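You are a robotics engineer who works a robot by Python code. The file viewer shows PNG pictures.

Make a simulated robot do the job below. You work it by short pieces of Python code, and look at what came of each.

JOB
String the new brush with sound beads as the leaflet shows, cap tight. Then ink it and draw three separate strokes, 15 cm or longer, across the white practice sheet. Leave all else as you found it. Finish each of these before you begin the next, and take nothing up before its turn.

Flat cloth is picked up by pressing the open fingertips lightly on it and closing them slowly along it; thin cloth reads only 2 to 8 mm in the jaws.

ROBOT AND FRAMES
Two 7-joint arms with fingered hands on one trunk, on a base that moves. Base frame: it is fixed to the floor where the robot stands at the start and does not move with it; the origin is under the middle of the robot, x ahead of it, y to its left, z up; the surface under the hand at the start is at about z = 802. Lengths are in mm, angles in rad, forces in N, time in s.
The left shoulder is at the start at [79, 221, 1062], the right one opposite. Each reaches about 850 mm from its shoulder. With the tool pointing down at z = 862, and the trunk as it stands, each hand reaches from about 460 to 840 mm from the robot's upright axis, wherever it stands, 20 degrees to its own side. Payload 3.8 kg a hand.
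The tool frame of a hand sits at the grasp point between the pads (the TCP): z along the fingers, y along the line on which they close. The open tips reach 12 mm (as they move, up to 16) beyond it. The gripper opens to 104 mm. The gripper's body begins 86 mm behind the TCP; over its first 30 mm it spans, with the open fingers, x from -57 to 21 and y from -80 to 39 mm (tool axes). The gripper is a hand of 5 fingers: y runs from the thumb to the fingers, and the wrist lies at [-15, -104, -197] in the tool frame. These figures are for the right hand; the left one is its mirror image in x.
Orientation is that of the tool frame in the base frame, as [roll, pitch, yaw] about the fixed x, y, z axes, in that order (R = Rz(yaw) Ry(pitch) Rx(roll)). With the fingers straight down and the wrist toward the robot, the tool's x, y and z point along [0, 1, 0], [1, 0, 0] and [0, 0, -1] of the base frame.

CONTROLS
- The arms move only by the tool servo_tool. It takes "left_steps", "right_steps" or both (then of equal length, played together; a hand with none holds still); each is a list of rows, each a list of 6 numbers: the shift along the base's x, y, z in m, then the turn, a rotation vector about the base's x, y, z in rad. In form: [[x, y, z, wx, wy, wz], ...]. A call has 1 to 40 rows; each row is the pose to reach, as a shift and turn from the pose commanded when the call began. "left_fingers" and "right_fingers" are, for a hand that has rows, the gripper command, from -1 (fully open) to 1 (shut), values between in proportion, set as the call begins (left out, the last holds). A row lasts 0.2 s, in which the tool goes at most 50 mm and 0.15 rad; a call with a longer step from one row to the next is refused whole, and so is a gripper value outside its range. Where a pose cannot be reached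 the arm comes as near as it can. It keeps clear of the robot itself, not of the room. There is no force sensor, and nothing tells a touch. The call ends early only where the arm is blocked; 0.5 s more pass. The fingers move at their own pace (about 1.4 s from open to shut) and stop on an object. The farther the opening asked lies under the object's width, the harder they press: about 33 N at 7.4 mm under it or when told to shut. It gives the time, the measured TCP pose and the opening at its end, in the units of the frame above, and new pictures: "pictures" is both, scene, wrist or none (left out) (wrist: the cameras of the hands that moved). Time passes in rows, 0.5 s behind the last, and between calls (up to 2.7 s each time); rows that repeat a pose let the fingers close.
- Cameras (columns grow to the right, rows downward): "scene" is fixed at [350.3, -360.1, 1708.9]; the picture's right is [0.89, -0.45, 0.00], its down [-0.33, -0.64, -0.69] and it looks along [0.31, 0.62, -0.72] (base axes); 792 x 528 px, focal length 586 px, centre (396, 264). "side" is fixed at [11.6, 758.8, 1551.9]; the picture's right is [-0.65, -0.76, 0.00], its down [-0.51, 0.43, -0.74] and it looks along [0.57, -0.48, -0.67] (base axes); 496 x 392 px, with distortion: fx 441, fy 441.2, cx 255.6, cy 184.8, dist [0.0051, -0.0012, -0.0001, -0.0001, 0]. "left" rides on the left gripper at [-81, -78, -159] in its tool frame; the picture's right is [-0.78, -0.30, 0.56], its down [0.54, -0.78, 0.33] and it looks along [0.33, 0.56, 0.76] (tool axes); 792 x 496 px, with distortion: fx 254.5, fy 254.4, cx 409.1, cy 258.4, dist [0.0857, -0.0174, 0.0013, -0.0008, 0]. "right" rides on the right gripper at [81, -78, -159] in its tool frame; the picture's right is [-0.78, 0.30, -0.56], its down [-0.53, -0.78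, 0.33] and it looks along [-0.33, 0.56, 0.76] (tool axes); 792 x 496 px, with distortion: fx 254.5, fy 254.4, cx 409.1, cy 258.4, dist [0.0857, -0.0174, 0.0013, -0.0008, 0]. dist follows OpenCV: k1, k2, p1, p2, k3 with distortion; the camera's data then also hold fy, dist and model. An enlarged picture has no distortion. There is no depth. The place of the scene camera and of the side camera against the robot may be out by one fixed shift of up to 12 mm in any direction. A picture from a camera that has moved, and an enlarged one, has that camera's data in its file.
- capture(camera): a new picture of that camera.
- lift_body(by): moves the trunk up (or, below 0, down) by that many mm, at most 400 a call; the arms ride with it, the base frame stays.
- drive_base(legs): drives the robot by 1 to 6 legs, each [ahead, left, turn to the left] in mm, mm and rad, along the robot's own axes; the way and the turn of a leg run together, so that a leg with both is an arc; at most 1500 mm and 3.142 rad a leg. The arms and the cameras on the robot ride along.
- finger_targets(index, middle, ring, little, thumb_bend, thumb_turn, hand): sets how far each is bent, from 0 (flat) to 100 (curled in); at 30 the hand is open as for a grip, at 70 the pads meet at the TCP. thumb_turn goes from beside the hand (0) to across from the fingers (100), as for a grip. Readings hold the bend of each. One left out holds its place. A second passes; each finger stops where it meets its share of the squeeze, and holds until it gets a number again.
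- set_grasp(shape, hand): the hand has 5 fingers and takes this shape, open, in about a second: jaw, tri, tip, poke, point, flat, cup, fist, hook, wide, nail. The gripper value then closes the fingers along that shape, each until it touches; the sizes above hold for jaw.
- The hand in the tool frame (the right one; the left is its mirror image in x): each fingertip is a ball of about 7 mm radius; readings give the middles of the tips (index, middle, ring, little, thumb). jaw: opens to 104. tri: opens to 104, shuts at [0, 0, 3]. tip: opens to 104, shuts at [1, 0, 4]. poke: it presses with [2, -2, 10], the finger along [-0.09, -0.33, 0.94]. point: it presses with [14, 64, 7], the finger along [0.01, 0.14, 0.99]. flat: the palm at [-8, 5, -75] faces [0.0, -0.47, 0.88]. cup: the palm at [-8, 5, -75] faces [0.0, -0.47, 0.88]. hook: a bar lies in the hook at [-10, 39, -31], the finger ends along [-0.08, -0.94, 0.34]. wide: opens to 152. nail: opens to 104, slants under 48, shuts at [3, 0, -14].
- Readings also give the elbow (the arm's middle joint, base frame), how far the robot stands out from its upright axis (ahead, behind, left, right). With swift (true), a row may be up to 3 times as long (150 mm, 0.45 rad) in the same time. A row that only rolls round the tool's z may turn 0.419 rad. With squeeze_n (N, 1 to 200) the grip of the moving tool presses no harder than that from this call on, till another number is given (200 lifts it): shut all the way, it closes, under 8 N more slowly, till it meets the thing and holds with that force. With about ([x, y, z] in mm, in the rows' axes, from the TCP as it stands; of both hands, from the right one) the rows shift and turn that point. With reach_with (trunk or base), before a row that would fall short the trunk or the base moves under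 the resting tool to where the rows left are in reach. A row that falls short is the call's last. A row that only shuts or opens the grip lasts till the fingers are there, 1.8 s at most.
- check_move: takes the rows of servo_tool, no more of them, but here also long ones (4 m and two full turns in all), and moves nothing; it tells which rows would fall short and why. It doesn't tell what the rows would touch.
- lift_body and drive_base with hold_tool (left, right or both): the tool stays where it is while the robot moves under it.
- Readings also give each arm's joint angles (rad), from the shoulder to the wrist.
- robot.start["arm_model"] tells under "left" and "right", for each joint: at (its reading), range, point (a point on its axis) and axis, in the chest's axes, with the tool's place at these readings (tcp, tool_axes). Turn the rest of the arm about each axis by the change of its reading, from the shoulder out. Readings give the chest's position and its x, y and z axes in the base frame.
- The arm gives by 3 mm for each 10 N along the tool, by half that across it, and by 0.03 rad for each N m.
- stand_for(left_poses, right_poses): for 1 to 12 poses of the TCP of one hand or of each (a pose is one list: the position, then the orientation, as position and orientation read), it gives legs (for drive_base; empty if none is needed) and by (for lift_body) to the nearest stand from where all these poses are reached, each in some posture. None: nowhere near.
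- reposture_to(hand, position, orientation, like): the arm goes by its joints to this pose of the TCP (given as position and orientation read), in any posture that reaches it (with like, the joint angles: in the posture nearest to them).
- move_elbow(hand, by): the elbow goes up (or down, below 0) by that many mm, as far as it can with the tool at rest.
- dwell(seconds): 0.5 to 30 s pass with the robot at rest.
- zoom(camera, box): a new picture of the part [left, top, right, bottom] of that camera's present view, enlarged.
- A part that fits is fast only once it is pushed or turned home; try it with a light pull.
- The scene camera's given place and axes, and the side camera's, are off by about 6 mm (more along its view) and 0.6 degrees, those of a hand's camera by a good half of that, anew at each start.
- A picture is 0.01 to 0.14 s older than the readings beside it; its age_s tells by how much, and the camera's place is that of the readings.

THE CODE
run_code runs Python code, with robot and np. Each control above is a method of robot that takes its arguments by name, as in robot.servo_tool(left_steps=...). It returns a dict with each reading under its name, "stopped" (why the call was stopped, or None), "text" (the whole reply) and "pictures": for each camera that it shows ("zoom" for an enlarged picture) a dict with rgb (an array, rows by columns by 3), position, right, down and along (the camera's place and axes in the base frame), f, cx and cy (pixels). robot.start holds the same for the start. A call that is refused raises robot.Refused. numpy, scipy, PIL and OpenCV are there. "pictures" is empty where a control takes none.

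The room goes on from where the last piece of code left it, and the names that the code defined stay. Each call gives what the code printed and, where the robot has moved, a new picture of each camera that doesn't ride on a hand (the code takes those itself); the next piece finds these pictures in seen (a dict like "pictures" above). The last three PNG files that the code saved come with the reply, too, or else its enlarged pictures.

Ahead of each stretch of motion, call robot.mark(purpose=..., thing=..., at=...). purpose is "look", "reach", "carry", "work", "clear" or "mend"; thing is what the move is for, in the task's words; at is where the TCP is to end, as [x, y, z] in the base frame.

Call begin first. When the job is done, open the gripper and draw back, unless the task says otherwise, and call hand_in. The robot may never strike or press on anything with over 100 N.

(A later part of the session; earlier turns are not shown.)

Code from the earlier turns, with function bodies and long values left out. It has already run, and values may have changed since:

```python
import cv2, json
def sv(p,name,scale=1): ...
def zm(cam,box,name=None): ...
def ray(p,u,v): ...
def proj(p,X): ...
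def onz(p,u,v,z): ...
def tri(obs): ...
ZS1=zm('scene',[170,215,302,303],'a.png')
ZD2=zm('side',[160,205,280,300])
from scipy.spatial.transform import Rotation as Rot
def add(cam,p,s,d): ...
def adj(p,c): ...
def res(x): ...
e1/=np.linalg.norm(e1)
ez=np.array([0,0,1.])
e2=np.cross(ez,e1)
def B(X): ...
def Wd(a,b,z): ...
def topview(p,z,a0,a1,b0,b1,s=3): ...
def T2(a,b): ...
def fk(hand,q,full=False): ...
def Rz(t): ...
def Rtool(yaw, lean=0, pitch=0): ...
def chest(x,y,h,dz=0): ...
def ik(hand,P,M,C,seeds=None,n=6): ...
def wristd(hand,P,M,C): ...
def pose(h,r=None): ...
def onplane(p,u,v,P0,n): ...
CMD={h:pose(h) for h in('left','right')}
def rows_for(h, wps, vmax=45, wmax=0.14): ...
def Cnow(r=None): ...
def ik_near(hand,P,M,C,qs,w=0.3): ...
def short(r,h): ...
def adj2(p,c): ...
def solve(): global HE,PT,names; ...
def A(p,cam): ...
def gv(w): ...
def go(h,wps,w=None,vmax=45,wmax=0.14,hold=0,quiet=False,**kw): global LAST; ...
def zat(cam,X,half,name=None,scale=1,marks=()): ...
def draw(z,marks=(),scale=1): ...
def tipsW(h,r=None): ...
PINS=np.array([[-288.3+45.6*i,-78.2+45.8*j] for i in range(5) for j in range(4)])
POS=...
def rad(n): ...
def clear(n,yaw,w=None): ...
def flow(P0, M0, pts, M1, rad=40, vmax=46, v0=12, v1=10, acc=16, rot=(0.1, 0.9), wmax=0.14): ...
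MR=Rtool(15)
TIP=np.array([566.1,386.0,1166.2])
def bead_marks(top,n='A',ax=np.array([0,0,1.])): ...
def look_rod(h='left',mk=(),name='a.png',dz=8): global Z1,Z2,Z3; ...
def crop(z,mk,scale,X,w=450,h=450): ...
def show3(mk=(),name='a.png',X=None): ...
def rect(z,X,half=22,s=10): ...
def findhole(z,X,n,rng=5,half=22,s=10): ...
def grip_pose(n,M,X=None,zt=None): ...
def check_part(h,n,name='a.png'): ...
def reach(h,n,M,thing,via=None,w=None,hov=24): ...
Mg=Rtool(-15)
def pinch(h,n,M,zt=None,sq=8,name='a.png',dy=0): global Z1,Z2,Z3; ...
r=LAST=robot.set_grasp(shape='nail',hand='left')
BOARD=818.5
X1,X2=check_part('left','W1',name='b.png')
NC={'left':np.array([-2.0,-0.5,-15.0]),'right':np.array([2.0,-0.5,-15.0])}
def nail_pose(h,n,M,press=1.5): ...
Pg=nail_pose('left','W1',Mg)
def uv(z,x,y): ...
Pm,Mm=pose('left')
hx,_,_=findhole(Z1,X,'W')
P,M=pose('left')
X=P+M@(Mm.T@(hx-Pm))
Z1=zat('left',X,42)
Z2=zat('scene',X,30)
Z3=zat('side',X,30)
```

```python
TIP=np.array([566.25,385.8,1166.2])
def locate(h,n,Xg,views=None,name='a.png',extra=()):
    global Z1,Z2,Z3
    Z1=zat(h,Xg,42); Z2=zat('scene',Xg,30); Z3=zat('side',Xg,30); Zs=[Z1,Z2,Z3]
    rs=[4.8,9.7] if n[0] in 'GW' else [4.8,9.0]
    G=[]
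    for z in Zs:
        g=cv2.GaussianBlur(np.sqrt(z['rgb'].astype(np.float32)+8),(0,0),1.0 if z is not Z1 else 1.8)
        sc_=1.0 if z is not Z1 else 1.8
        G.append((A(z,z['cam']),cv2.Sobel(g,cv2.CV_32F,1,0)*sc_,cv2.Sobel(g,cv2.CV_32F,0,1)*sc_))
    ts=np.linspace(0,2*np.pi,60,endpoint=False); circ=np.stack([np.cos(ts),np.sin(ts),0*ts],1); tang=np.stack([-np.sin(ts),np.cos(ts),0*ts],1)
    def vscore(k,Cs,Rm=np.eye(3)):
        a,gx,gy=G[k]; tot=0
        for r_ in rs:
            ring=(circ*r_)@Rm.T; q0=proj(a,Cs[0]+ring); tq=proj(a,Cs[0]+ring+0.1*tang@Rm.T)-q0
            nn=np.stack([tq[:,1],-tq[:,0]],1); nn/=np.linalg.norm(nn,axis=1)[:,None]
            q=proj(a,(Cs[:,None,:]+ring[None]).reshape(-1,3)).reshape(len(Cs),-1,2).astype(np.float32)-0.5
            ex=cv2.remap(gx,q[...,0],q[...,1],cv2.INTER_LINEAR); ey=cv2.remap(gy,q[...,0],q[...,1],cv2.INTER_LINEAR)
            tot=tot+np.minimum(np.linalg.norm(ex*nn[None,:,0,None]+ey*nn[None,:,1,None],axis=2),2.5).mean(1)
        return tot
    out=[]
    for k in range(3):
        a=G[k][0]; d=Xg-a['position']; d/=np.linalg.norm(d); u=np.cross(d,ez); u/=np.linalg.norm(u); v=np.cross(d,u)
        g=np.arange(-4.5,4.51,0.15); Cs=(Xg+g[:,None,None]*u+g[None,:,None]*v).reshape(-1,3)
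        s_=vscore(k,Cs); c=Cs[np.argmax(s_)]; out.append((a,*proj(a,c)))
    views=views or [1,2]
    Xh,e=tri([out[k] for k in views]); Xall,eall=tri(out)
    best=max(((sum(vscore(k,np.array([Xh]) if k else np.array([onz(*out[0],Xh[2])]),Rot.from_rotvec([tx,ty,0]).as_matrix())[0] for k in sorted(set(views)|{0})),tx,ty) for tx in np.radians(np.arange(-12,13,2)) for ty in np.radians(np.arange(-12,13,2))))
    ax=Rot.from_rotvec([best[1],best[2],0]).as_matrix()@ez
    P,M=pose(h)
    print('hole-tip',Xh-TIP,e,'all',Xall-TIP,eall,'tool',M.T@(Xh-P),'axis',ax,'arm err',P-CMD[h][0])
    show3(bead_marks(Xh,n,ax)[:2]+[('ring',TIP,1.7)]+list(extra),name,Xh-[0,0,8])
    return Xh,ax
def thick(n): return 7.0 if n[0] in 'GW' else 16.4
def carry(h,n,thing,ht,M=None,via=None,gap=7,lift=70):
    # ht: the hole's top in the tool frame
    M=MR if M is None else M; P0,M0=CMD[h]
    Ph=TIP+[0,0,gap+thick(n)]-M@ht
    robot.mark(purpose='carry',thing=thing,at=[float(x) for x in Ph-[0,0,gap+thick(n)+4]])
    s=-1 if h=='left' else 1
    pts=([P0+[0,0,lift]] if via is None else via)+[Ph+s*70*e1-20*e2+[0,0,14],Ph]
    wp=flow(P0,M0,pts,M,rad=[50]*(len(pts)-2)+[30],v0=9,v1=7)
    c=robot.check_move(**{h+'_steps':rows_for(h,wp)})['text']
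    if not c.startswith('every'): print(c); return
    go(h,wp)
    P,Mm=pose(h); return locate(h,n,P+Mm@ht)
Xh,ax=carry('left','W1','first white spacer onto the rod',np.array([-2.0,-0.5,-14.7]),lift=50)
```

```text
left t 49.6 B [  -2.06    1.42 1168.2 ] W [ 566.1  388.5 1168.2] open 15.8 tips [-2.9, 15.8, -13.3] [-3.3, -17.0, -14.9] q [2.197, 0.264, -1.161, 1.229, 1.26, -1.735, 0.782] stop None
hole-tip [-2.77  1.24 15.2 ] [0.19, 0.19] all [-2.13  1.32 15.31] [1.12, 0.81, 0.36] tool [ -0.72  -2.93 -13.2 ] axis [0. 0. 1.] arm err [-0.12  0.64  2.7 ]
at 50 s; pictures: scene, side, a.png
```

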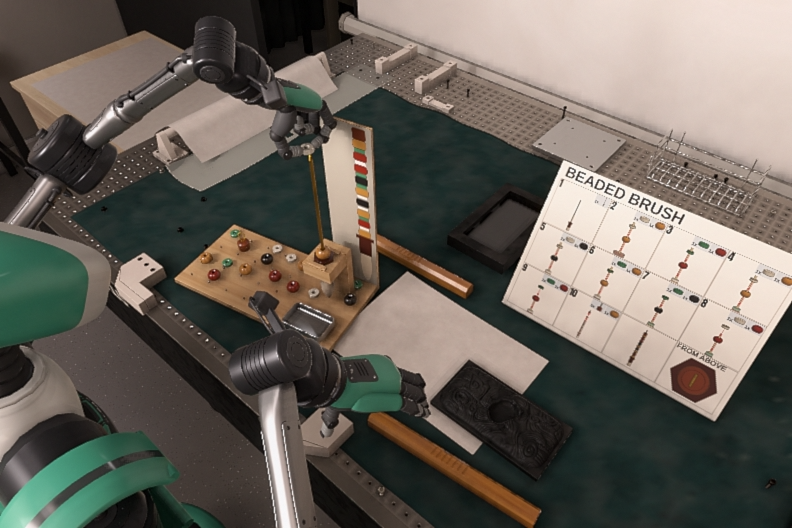

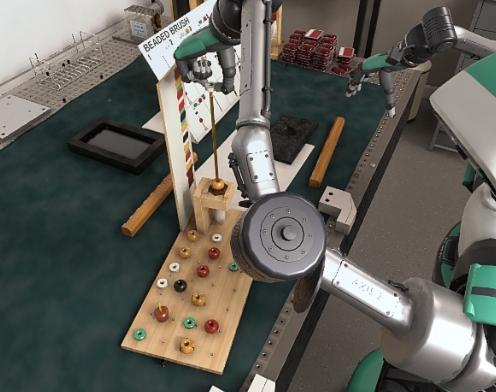

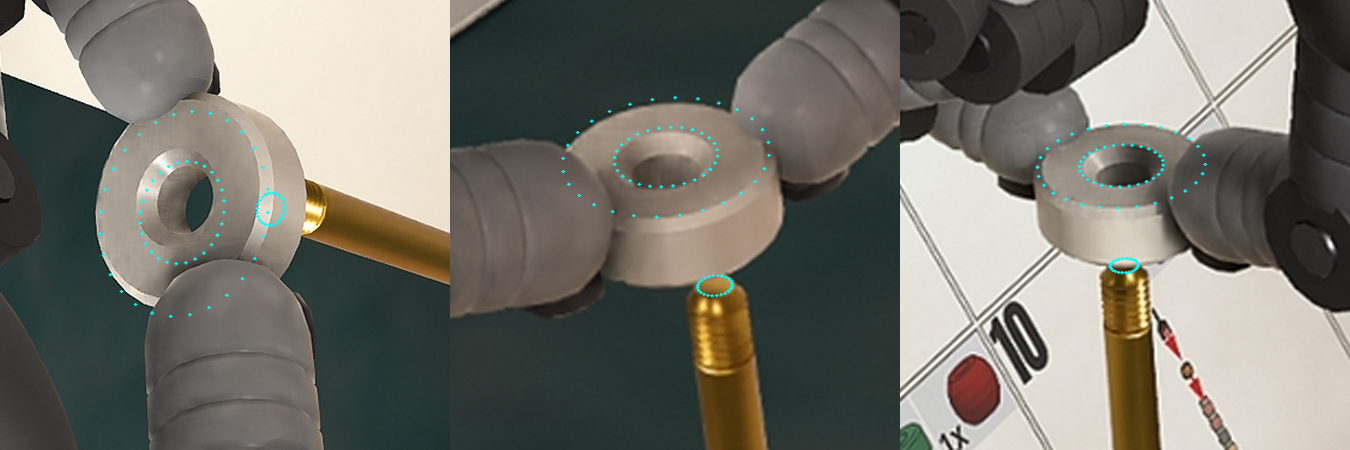

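```python
def thread(h,n,Xh,d=None,over=4.5,ax=None):
    P0,M=CMD[h]; P,_=pose(h); err=P-P0
    dxy=(TIP-Xh)[:2] if d is None else np.array(d)
    dxy=dxy+0.5*err[:2]
    zb=Xh[2]-thick(n)-TIP[2]-err[2]      # gap under the bead once the arm has settled
    a=P0+np.r_[dxy,-max(zb-4,0)]; b=P0+np.r_[dxy,-(zb+4)]; c=P0+np.r_[dxy,-(zb+thick(n)+over)]
    go(h,[(a,M,10),(b,M,3),(c,M,5)])
    look_rod(h,dz=0)
thread('left','W1',Xh,d=[2.3,-1.1])
```

```text
left t 51.3 B [   1.28    3.98 1146.8 ] W [ 570.1  387.2 1146.8] open 15.8 tips [-2.9, 15.8, -13.3] [-3.3, -17.0, -14.9] q [2.157, 0.281, -1.169, 1.283, 1.243, -1.716, 0.812] stop None
at 51 s; pictures: scene, side, a.png
```

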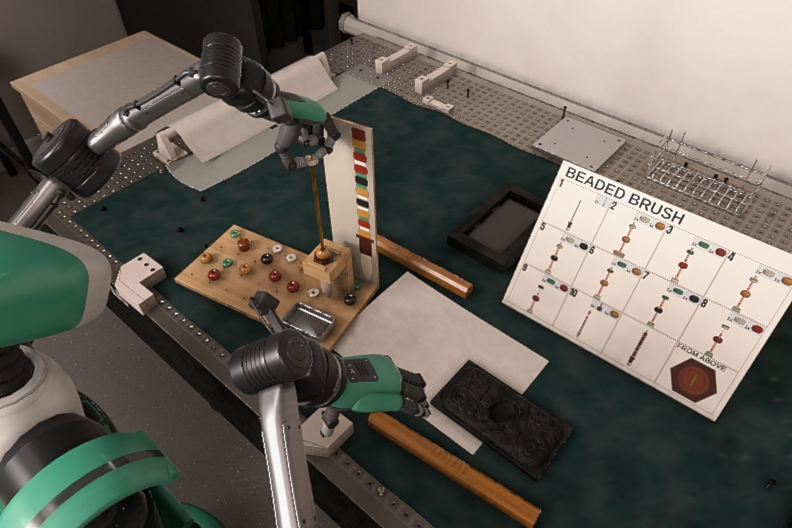

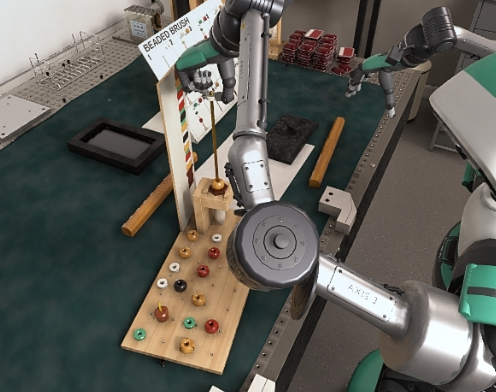

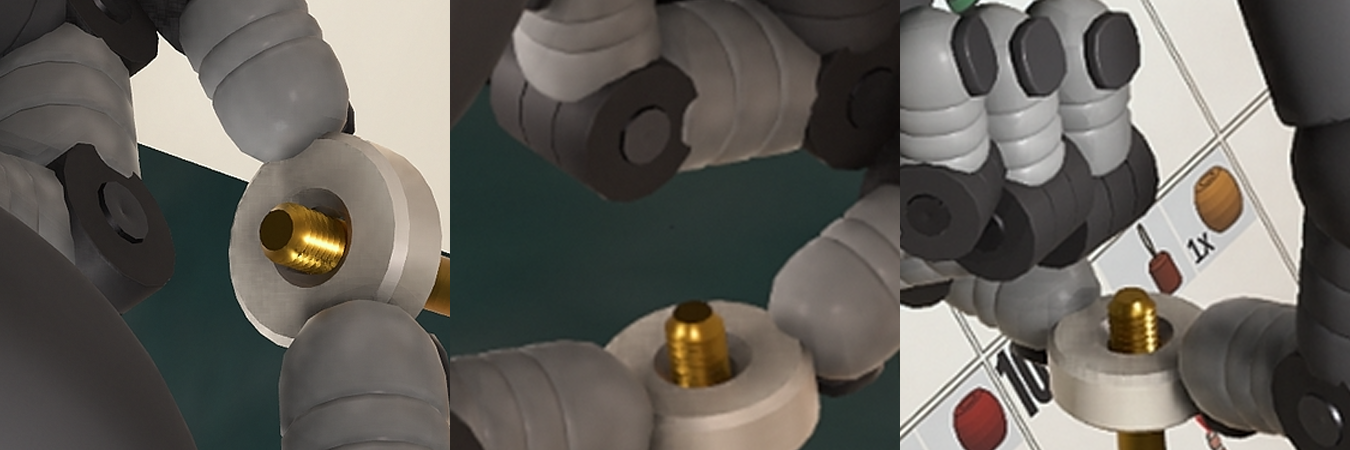

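```python
def release(h,n,thing,shape=None,w=36):
    global LAST
    robot.mark(purpose='clear',thing=thing,at=[float(x) for x in CMD[h][0]])
    if shape and shape!=LAST[h+'_shape']: LAST=robot.set_grasp(shape=shape,hand=h)
    else: go(h,[CMD[h]],w=w,quiet=True)
    POS.pop(n,None)
def stack(name='c.png'):
    z=zm('scene',[272,145,362,275]); im=z['rgb'][:,200:600]; sv(im,name)
def grip_pose(n,M,X=None,zt=None):
    X=POS[n] if X is None else X
    return np.array([X[0],X[1],826.3 if zt is None else zt])-M@np.array([0,-1.0,3.3])
release('left','W1','first white spacer','tip')
stack()
Mg=Rtool(30)
reach('left','R3',Mg,'first red bead',w=37)
X1,X2=check_part('left','R3')
```

```text
left t 55.7 B [-79.43 -10.66 853.5 ] W [512.3 445.4 853.5] open 37.0 tips [0.3, 25.3, 3.6] [0.5, -26.7, 3.2] q [1.653, 0.693, -1.428, 1.932, 0.836, -1.511, 1.358] stop None
R3 hand cam shift [1.3 1.7 0. ] 1.45  scene [0.1 0.6 0. ] 1.38
at 56 s; pictures: scene, side, c.png, a.png
```

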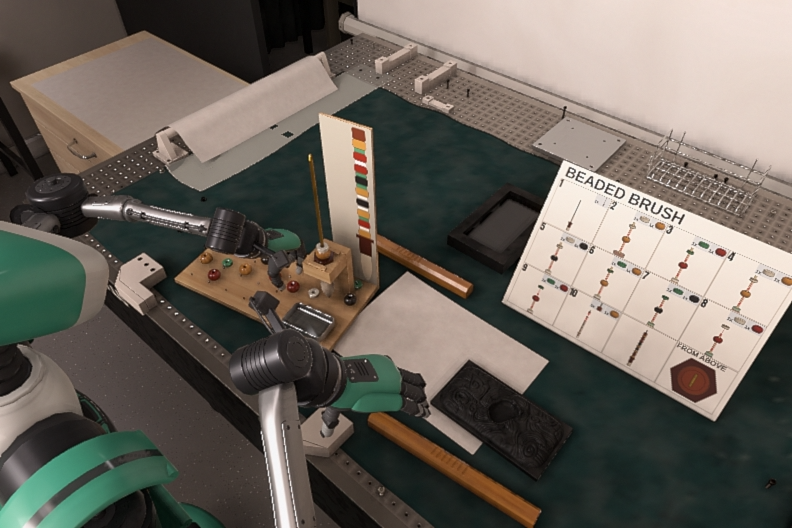

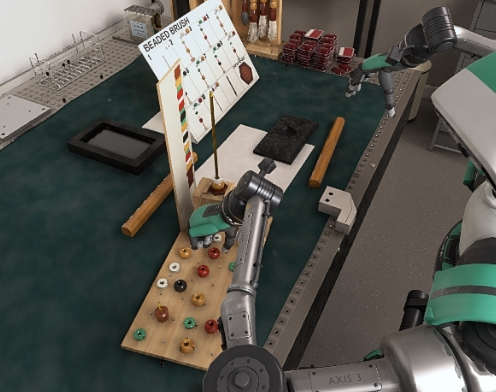

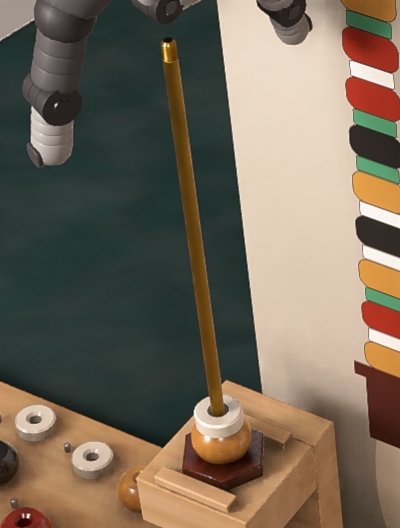

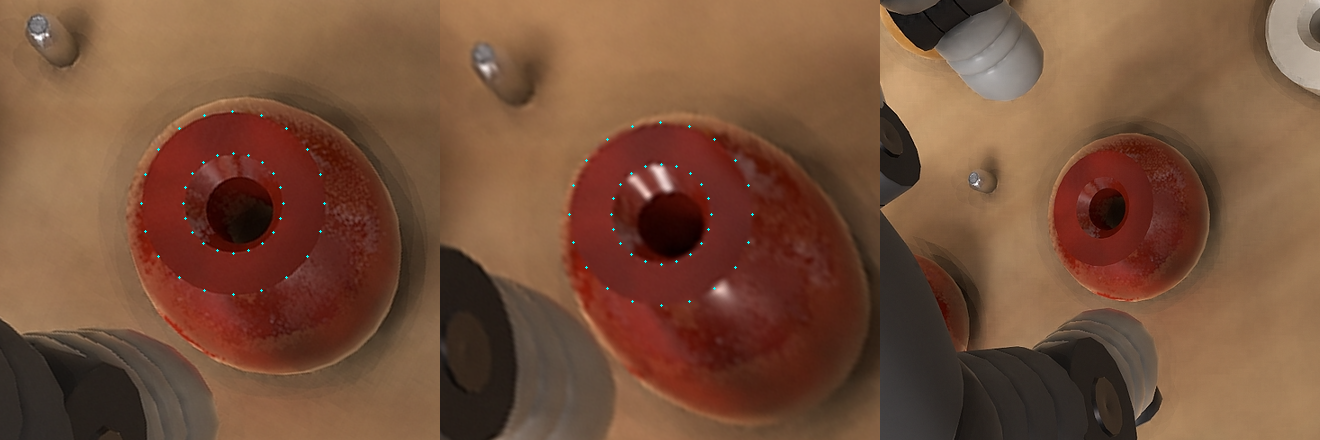

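```python
def held(h,n,X):
    P,M=pose(h); hx,_,sc=findhole(Z1,X,n); ht=M.T@(hx-P); print('in tool',ht,sc); return ht
def pinch(h,n,M,zt=826.8,sq=8,name='b.png'):
    global Z1,Z2,Z3
    Pg=grip_pose(n,M,zt=zt); X=POS[n]; dz=CMD[h][0][2]-Pg[2]
    err=pose(h)[0]-CMD[h][0]; Pg[:2]-=0.5*err[:2]
    go(h,([(Pg+[0,0,13],M,14)] if dz>16 else [])+[(Pg+[0,0,4],M,10),(Pg,M,5)],quiet=True)
    print('down',pose(h)[0]-Pg)
    go(h,[(Pg,M)],w=0,squeeze_n=sq,hold=2)
    Z1=zat(h,X,42); Z2=zat('scene',X,30); Z3=zat('side',X,30)
    show3(bead_marks(X,n)[:2],name,X); return held(h,n,X)
POS['R3']=0.7*X1+0.3*X2
ht=pinch('left','R3',Mg)
```

```text
down [-0.31 -0.48 -0.5 ]
left t 58.2 B [-78.73  -9.81 829.6 ] W [513.4 445.3 829.6] open 23.0 tips [-0.2, 17.4, 3.5] [-0.2, -19.3, 2.9] q [1.613, 0.689, -1.45, 1.923, 0.789, -1.48, 1.374] stop None
in tool [ 0.09 -2.28 -5.2 ] 1.48
at 58 s; pictures: scene, side, b.png
```

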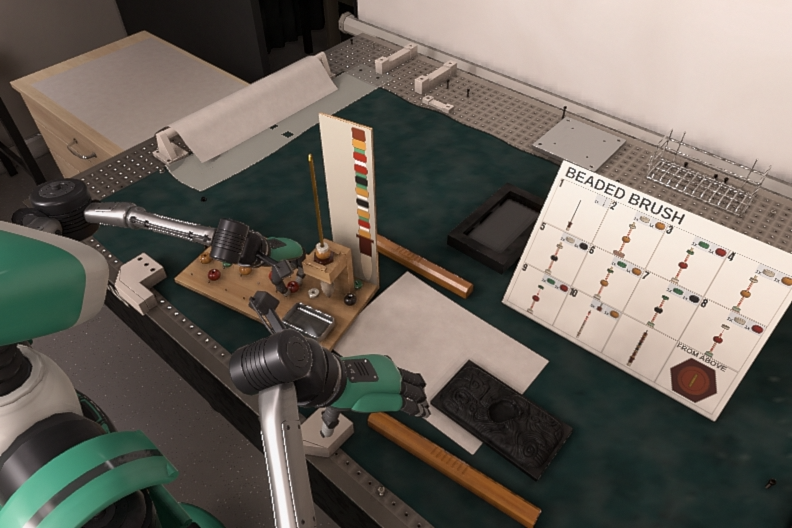

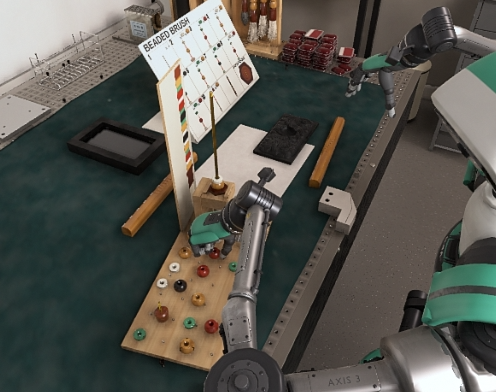

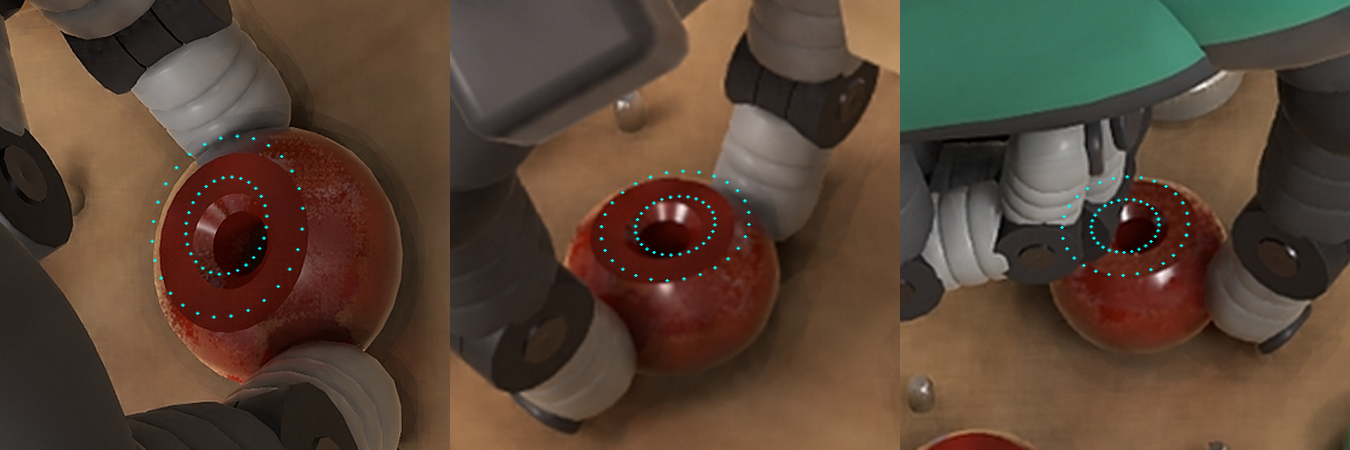

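```python
BIAS={'left':np.array([0.9,-0.9,0.8]),'right':np.zeros(3)}
Xh,ax=carry('left','R3','first red bead onto the rod',ht+BIAS['left'])
```

```text
left t 61.4 B [   3.91    2.16 1186.1 ] W [ 570.1  384.  1186.1] open 23.0 tips [-0.2, 17.4, 3.5] [-0.2, -19.3, 2.9] q [2.234, 0.211, -1.157, 1.136, 1.258, -1.744, 0.745] stop None
hole-tip [ 0.79 -2.46 23.72] [0.06, 0.06] all [ 0.98 -2.31 23.8 ] [0.47, 0.29, 0.21] tool [ 0.17 -3.12 -3.82] axis [0. 0. 1.] arm err [ 0.52 -1.67  0.9 ]
at 61 s; pictures: scene, side, a.png
```

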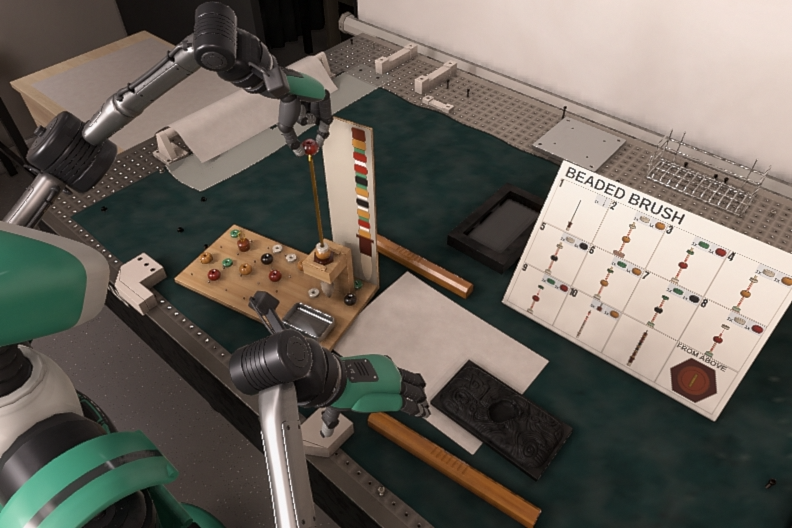

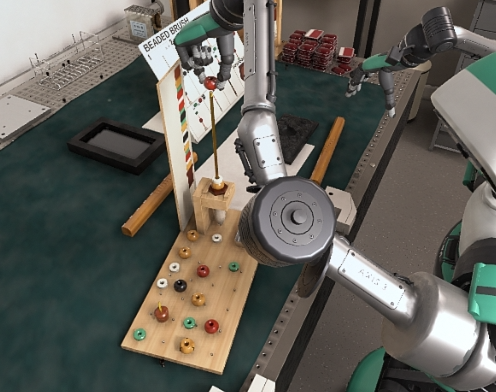

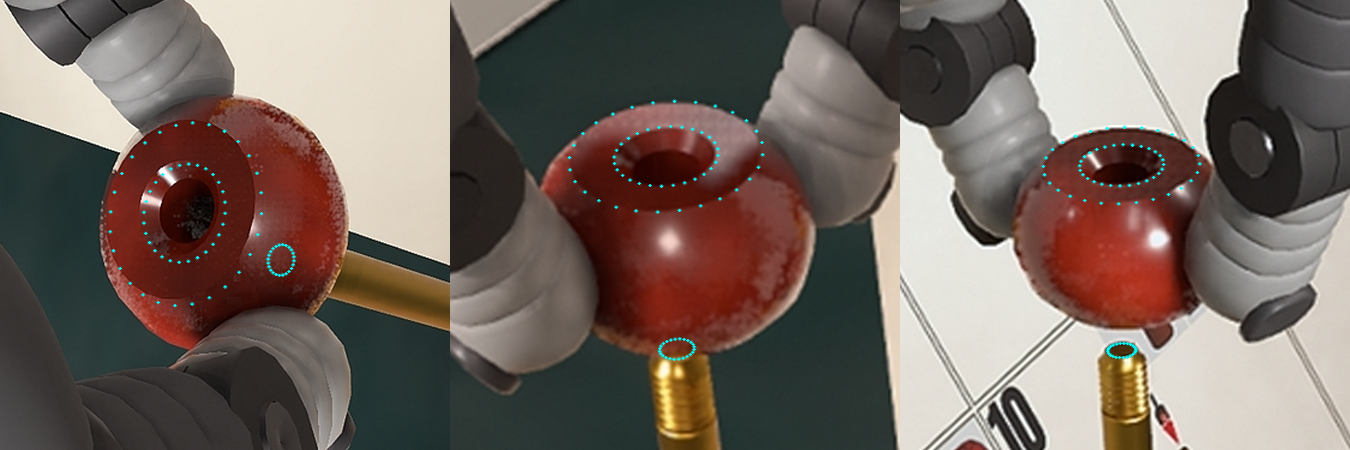

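```python
thread('left','R3',Xh,d=(TIP-Xh)[:2]-[0.6,0],over=3)
def clear_nail(n,yaw,h='left'):
    c=POS[n][:2]; d=np.array([np.cos(np.radians(yaw)),np.sin(np.radians(yaw))]); l=np.array([-d[1],d[0]])*(1 if h=='left' else -1)
    pins=[(Wd(a,b,0)[:2],1.7) for a,b in PINS if np.linalg.norm(Wd(a,b,0)[:2]-c)>4]
    oth=[(POS[m][:2],rad(m)) for m in POS if m!=n]; big=[(POS[m][:2],10 if m!='cap' else 13) for m in POS if m!=n and m[0] not in 'GW']
    tray=[(Wd(a,b,0)[:2],1) for a in (-42,) for b in range(-97,-45,5)]+[(Wd(a,-46,0)[:2],1) for a in range(-42,45,5)]
    out=(99,'')
    for nm,ys,x,r_,ob in [('thumb',np.linspace(-17,-40,6),0,7.8,pins+oth+tray),('IP',[-44,-50],0,9.5,pins+oth+tray),('idx',np.linspace(17,34,4),0,7.5,pins+oth+tray),('DIP',[38,44],0,9,oth+tray),('mid',np.linspace(-3,30,5),11,6,big+tray)]:
        for y in ys:
            for p,ro in ob: out=min(out,(np.linalg.norm(c+y*d+x*l-p)-ro-r_,nm))
    return out
for n in ['G3','W3','W2','G2','G1','W4']: print(n,[(y,int(round(clear_nail(n,y)[0])),clear_nail(n,y)[1]) for y in range(-50,90,10)])
```

```text
left t 63.5 B [   1.32    3.34 1158.4 ] W [ 569.6  386.8 1158.4] open 23.0 tips [-0.2, 17.4, 3.5] [-0.2, -19.3, 2.9] q [2.173, 0.262, -1.162, 1.243, 1.243, -1.726, 0.791] stop None
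G3 [(-50, 1, 'IP'), (-40, -5, 'IP'), (-30, -3, 'IP'), (-20, 1, 'thumb'), (-10, -2, 'thumb'), (0, -7, 'DIP'), (10, -11, 'DIP'), (20, -10, 'DIP'), (30, -4, 'DIP'), (40, -5, 'idx'), (50, -8, 'idx'), (60, -3, 'idx'), (70, -1, 'DIP'), (80, 3, 'DIP')]
W3 [(-50, -11, 'DIP'), (-40, -5, 'IP'), (-30, -13, 'IP'), (-20, -21, 'IP'), (-10, -14, 'IP'), (0, -5, 'IP'), (10, -8, 'IP'), (20, -3, 'IP'), (30, -10, 'IP'), (40, -12, 'IP'), (50, -7, 'IP'), (60, -5, 'IP'), (70, -8, 'IP'), (80, 0, 'thumb')]
W2 [(-50, -8, 'DIP'), (-40, -9, 'thumb'), (-30, -5, 'thumb'), (-20, -1, 'thumb'), (-10, 2, 'thumb'), (0, 1, 'IP'), (10, -6, 'IP'), (20, -10, 'thumb'), (30, -16, 'thumb'), (40, -18, 'thumb'), (50, -12, 'thumb'), (60, -6, 'thumb'), (70, 0, 'thumb'), (80, 4, 'thumb')]
G2 [(-50, -16, 'DIP'), (-40, -20, 'IP'), (-30, -15, 'IP'), (-20, -7, 'IP'), (-10, 0, 'IP'), (0, 1, 'thumb'), (10, -2, 'IP'), (20, -10, 'IP'), (30, -17, 'IP'), (40, -20, 'IP'), (50, -13, 'IP'), (60, -5, 'IP'), (70, 0, 'thumb'), (80, 2, 'thumb')]
G1 [(-50, 3, 'idx'), (-40, 6, 'idx'), (-30, 11, 'idx'), (-20, 17, 'idx'), (-10, 23, 'thumb'), (0, 15, 'IP'), (10, 8, 'IP'), (20, 0, 'IP'), (30, -7, 'IP'), (40, -6, 'IP'), (50, 1, 'IP'), (60, 9, 'IP'), (70, 1, 'IP'), (80, -7, 'IP')]
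W4 [(-50, -19, 'IP'), (-40, -18, 'IP'), (-30, -11, 'IP'), (-20, -3, 'IP'), (-10, 4, 'IP'), (0, 9, 'IP'), (10, 1, 'IP'), (20, -6, 'IP'), (30, -9, 'IP'), (40, -12, 'DIP'), (50, -13, 'DIP'), (60, -8, 'IP'), (70, -8, 'IP'), (80, -2, 'IP')]
at 63 s; pictures: scene, side, a.png
```

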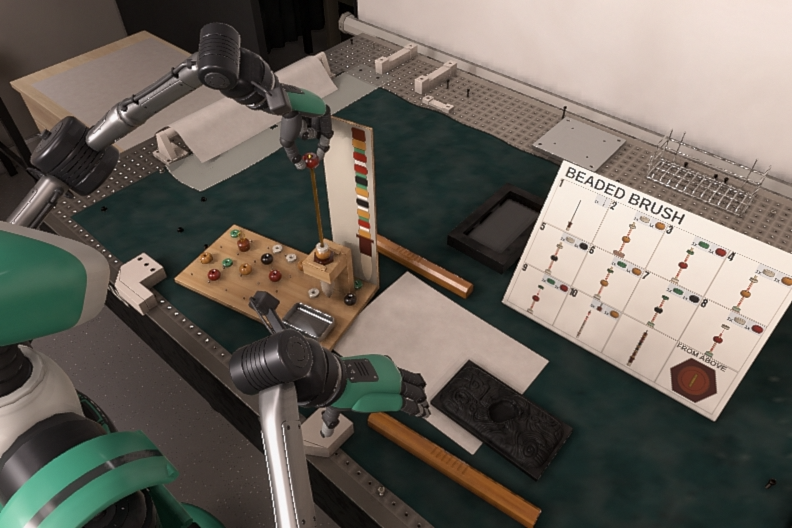

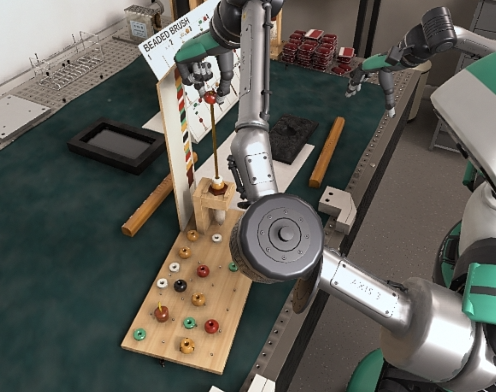

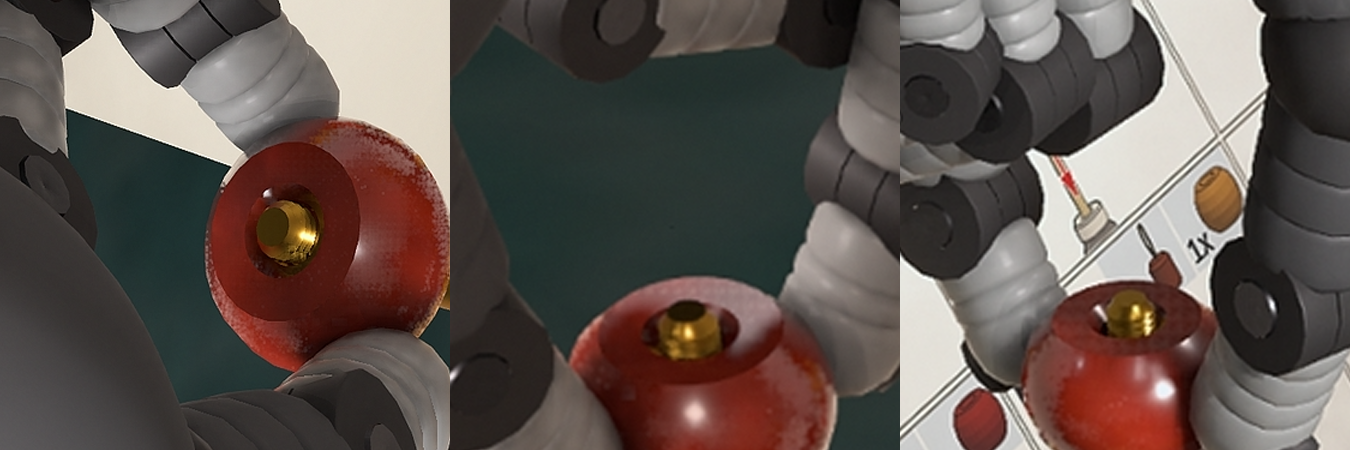

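```python
release('left','R3','first red bead','nail')
stack()
PINS=np.array([B(onz(A(ZS1,'scene'),*uv_,821.5))[:2] for uv_ in [(307,190),(406,233),(508,277),(613,322),(720,369),(488,155),(588,197),(691,241),(131,353),(233,401),(337,449),(444,498),(321,316),(425,361),(531,408),(639,457)]]+[B(onz(A(ZD2,'side'),668/2,543/2,821.5))[:2]])
print(PINS.round(1).tolist())
def best_nail(n,gone=(),lo=-40,hi=60):
    sav={g:POS.pop(g) for g in gone if g in POS}
    r_=[(y,round(clear_nail(n,y)[0],1)) for y in range(lo,hi+1,2)]; POS.update(sav)
    return [r_[i] for i in range(len(r_)) if r_[i][1]>0 and r_[i][1]>=r_[max(i-1,0)][1] and r_[i][1]>=r_[min(i+1,len(r_)-1)][1]]
print('G3',best_nail('G3'))
print('W3',best_nail('W3',['A3','G3']),best_nail('W3',['A3','G3','K1']),best_nail('W3',['A3','G3','K1','R2']))
print('W2',best_nail('W2',['A3','G3']),best_nail('W2',['A3','G3','K1']))
print('G2',best_nail('G2'),best_nail('G2',['R1','A1']))
```

```text
[[-288.3, 12.8], [-242.6, 12.7], [-196.9, 12.6], [-151.0, 12.7], [-105.1, 12.3], [-242.4, 58.5], [-196.9, 58.3], [-151.0, 57.9], [-288.1, -78.6], [-242.0, -79.0], [-196.5, -79.0], [-151.0, -78.9], [-242.2, -33.6], [-196.5, -33.1], [-150.8, -33.0], [-105.1, -33.4], [-106.4, -78.5]]
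G3 [(-24, np.float64(1.3))]
W3 [] [(-10, np.float64(5.6))] [(-10, np.float64(5.6)), (40, np.float64(11.3))]
W2 [(-4, np.float64(3.5))] [(-4, np.float64(3.5)), (36, np.float64(11.5))]
G2 [(-6, np.float64(2.9))] [(-6, np.float64(2.9))]
at 65 s; pictures: scene, side, c.png
```

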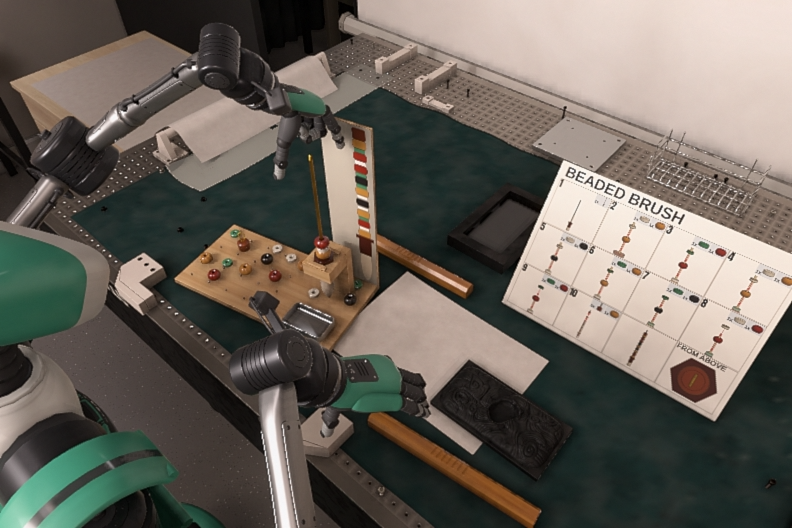

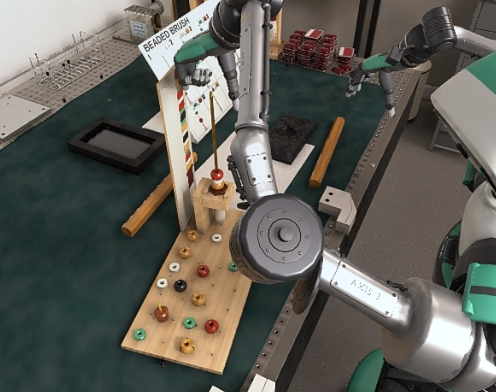

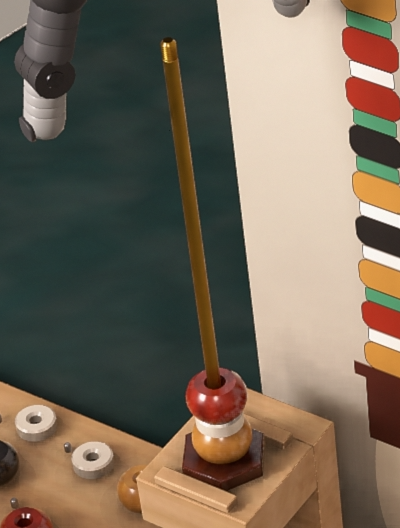

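```python
def nail_pose(h,n,M,press=1.5):
    X=POS[n]; return np.array([X[0],X[1],BOARD+7.8-press])-M@NC[h]
def reach(h,n,M,thing,via=None,w=None,hov=24,up=60):
    Pg=nail_pose(h,n,M) if LAST[h+'_shape']=='nail' else grip_pose(n,M); P0,M0=CMD[h]
    robot.mark(purpose='reach',thing=thing,at=[float(x) for x in Pg])
    side=M0[:,0]*(1 if h=='left' else -1); side[2]=0; side/=np.linalg.norm(side)
    pts=([P0+side*60+[0,0,8]] if via is None else via)+[Pg+[0,0,hov+up],Pg+[0,0,hov]]
    wp=flow(P0,M0,pts,M,rad=35)
    c=robot.check_move(**{h+'_steps':rows_for(h,wp)})['text']
    if not c.startswith('every'): print(c); return
    go(h,wp,w=w)
Mg=Rtool(-24)
reach('left','G3',Mg,'first green spacer',w=32)
X1,X2=check_part('left','G3')
```

```text
left t 67.9 B [-101.31  -57.63  834.2 ] W [461.2 436.8 834.2] open 33.6 tips [-1.1, 23.7, -14.2] [-1.8, -23.5, -14.6] q [1.422, 0.972, -1.22, 2.046, 1.23, -1.059, 0.253] stop None
G3 hand cam shift [0.7 1.7 0. ] 1.23  scene [-5.   2.9  0. ] 0.32
at 68 s; pictures: scene, side, a.png
```

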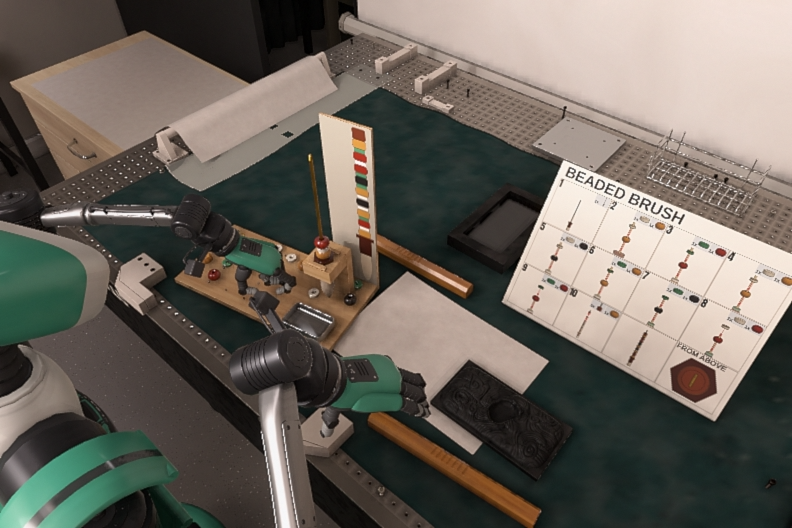

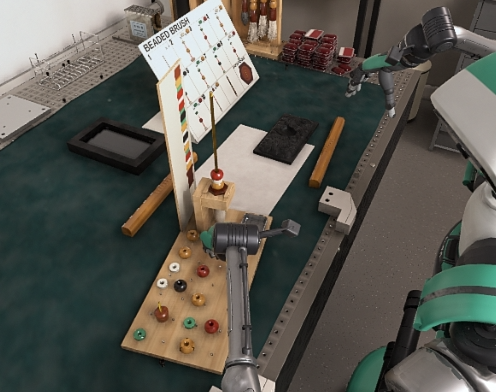

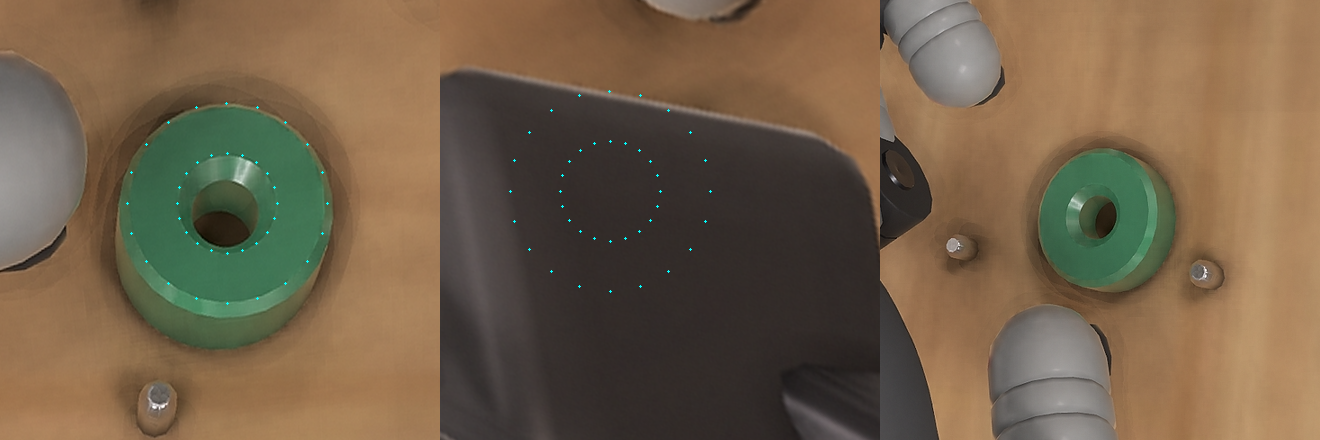

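```python
def npinch(h,n,M,sq=5,name='b.png',press=2.0,dx=0):
    global Z1,Z2,Z3
    Pg=nail_pose(h,n,M,press)+M[:,0]*dx; X=POS[n]; dz=CMD[h][0][2]-Pg[2]
    err=pose(h)[0]-CMD[h][0]; Pg[:2]-=0.5*err[:2]
    go(h,([(Pg+[0,0,14],M,14)] if dz>17 else [])+[(Pg+[0,0,5],M,10),(Pg,M,5)],quiet=True)
    print('down',pose(h)[0]-Pg)
    go(h,[(Pg,M)],w=0,squeeze_n=sq,hold=3)
    Z1=zat(h,X,42); Z2=zat('scene',X,30); Z3=zat('side',X,30)
    show3(bead_marks(X,n)[:2],name,X); return held(h,n,X)
POS['G3']=X1
ht=npinch('left','G3',Mg)
```

```text
down [1.85 1.12 1.2 ]
left t 71.3 B [-98.18 -56.26 810.3 ] W [464.1 435.  810.3] open 16.6 tips [-3.1, 15.0, -13.9] [-3.1, -17.6, -15.5] q [1.379, 0.96, -1.243, 2.032, 1.176, -1.019, 0.258] stop None
in tool [ -2.31  -1.13 -15.16] 1.28
at 71 s; pictures: scene, side, b.png
```

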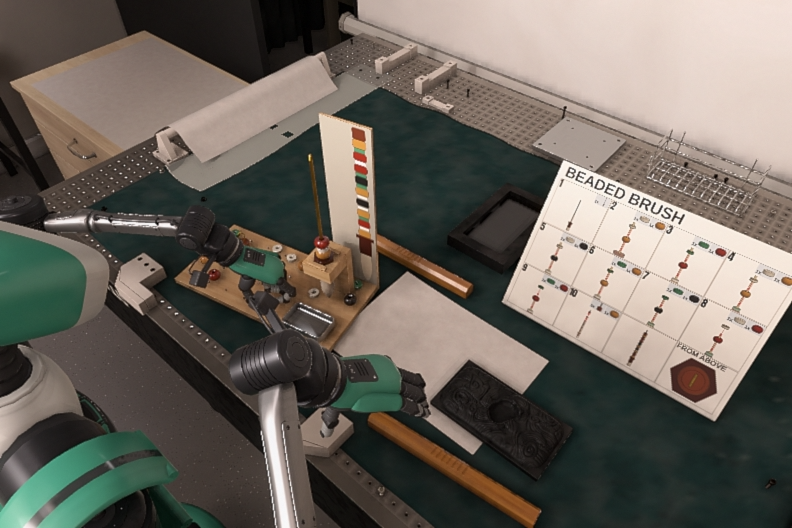

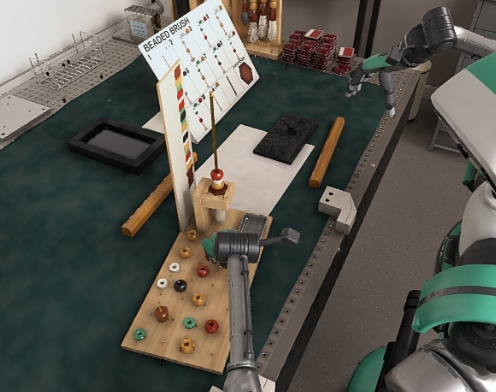

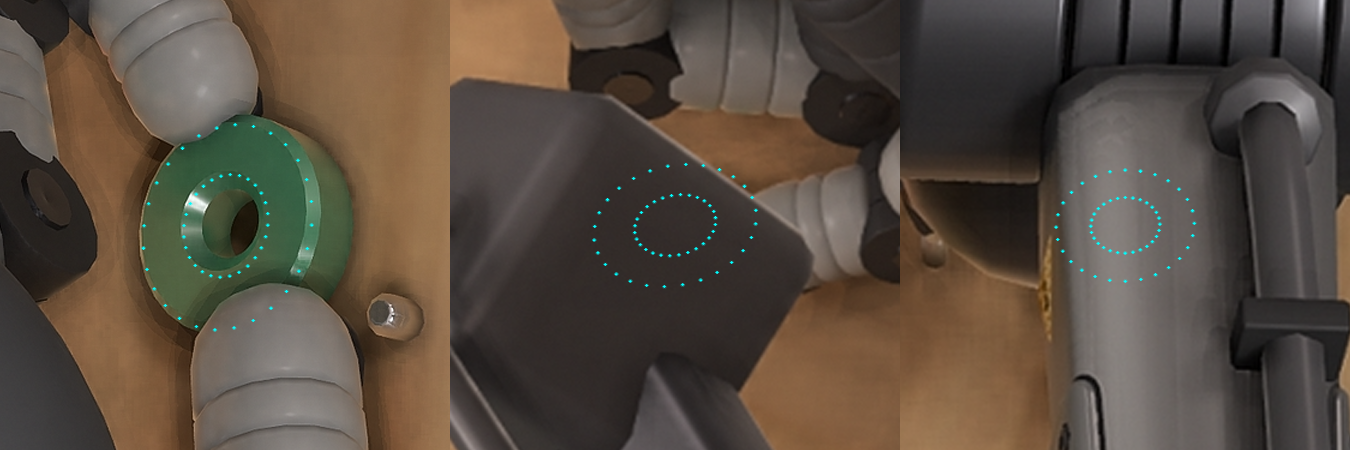

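```python
def lift_check(h,n,ht,thing,dz=16,name='b.png'):
    global Z1,Z2,Z3
    robot.mark(purpose='carry',thing=thing,at=[float(x) for x in TIP+[0,0,-18]])
    P0,M0=CMD[h]; go(h,[(P0+[0,0,dz],M0,8)])
    P,M=pose(h); X=P+M@np.array([ht[0],ht[1],-14.0]) if abs(M[2,2])>0.99 else P+M@ht
    Z1=zat(h,X,42); Z2=zat('scene',X,30); Z3=zat('side',X,30)
    show3(bead_marks(X,n)[:2],name,X)
    hx,_,sc=findhole(Z1,X,n); d=np.linalg.norm(hx-X); print('after lift',M.T@(hx-P),sc,round(d,1))
    return (sc>0.9 and d<2.8),M.T@(hx-P)
ok,ht2=lift_check('left','G3',ht,'first green spacer onto the rod')
if ok: Xh,ax=carry('left','G3','first green spacer onto the rod',ht2+[0.9,-1.2,0.6],lift=50)
```

```text
left t 72.1 B [-98.41 -58.53 825.8 ] W [462.1 433.9 825.8] open 16.7 tips [-3.1, 15.0, -13.9] [-3.1, -17.6, -15.5] q [1.398, 0.963, -1.223, 2.044, 1.203, -1.047, 0.262] stop None
after lift [ -1.37  -1.49 -14.  ] 1.23 1.0
left t 75.2 B [   0.19    3.63 1168.7 ] W [ 569.2  387.9 1168.7] open 16.6 tips [-3.1, 15.0, -13.9] [-3.1, -17.6, -15.5] q [2.213, 0.255, -1.176, 1.21, 1.269, -1.726, 0.775] stop None
hole-tip [-0.04  0.37 15.27] [0.2, 0.2] all [ 0.79  0.44 15.39] [1.4, 0.99, 0.48] tool [ -0.86  -3.32 -12.77] axis [ 0.03 -0.03  1.  ] arm err [0.47 0.94 1.9 ]
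at 75 s; pictures: scene, side, b.png, a.png
```

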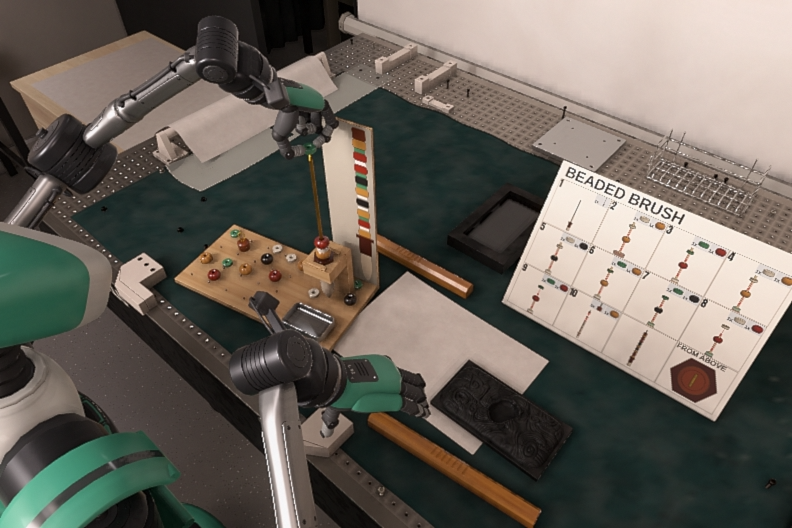

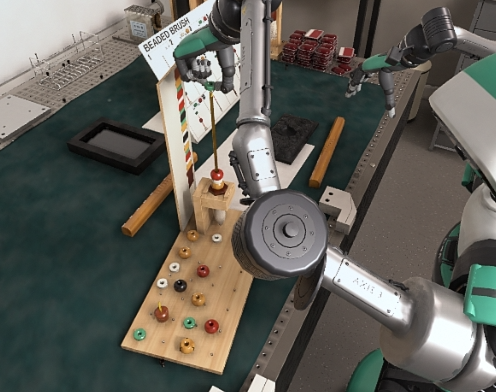

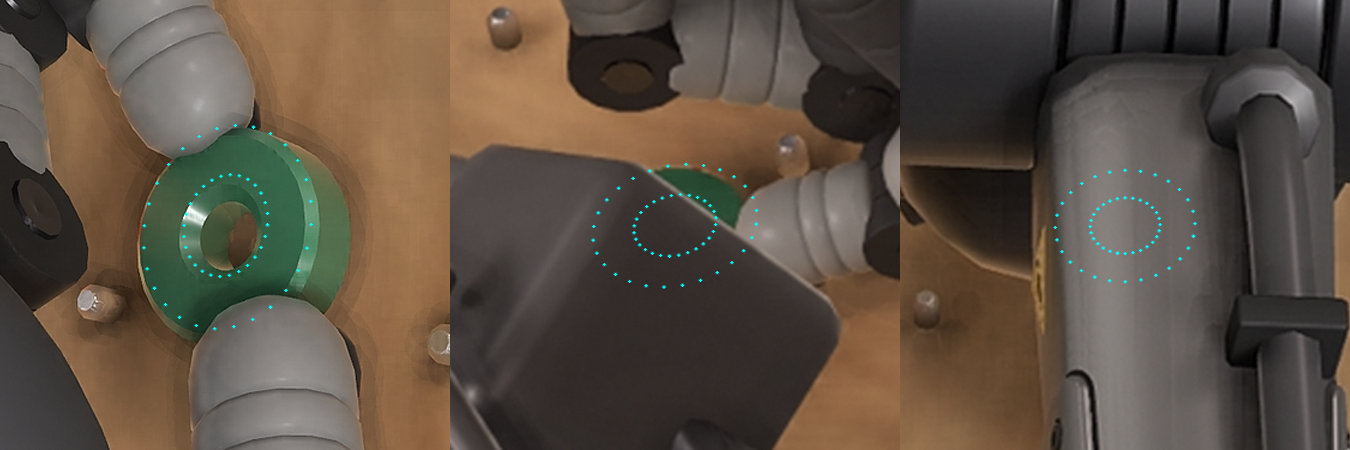

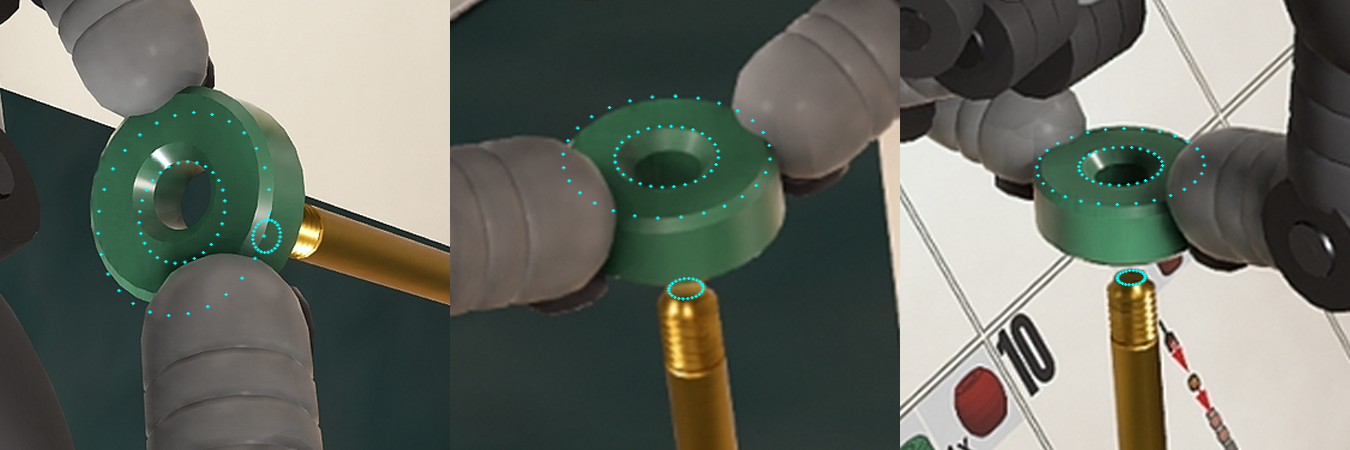

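```python
thread('left','G3',Xh,d=(TIP-Xh)[:2]-[1.0,0])
```

```text
left t 76.7 B [   0.17    2.19 1148.2 ] W [ 568.   387.1 1148.2] open 16.6 tips [-3.1, 15.0, -13.9] [-3.1, -17.6, -15.5] q [2.169, 0.288, -1.18, 1.29, 1.255, -1.712, 0.815] stop None
at 77 s; pictures: scene, side, a.png
```

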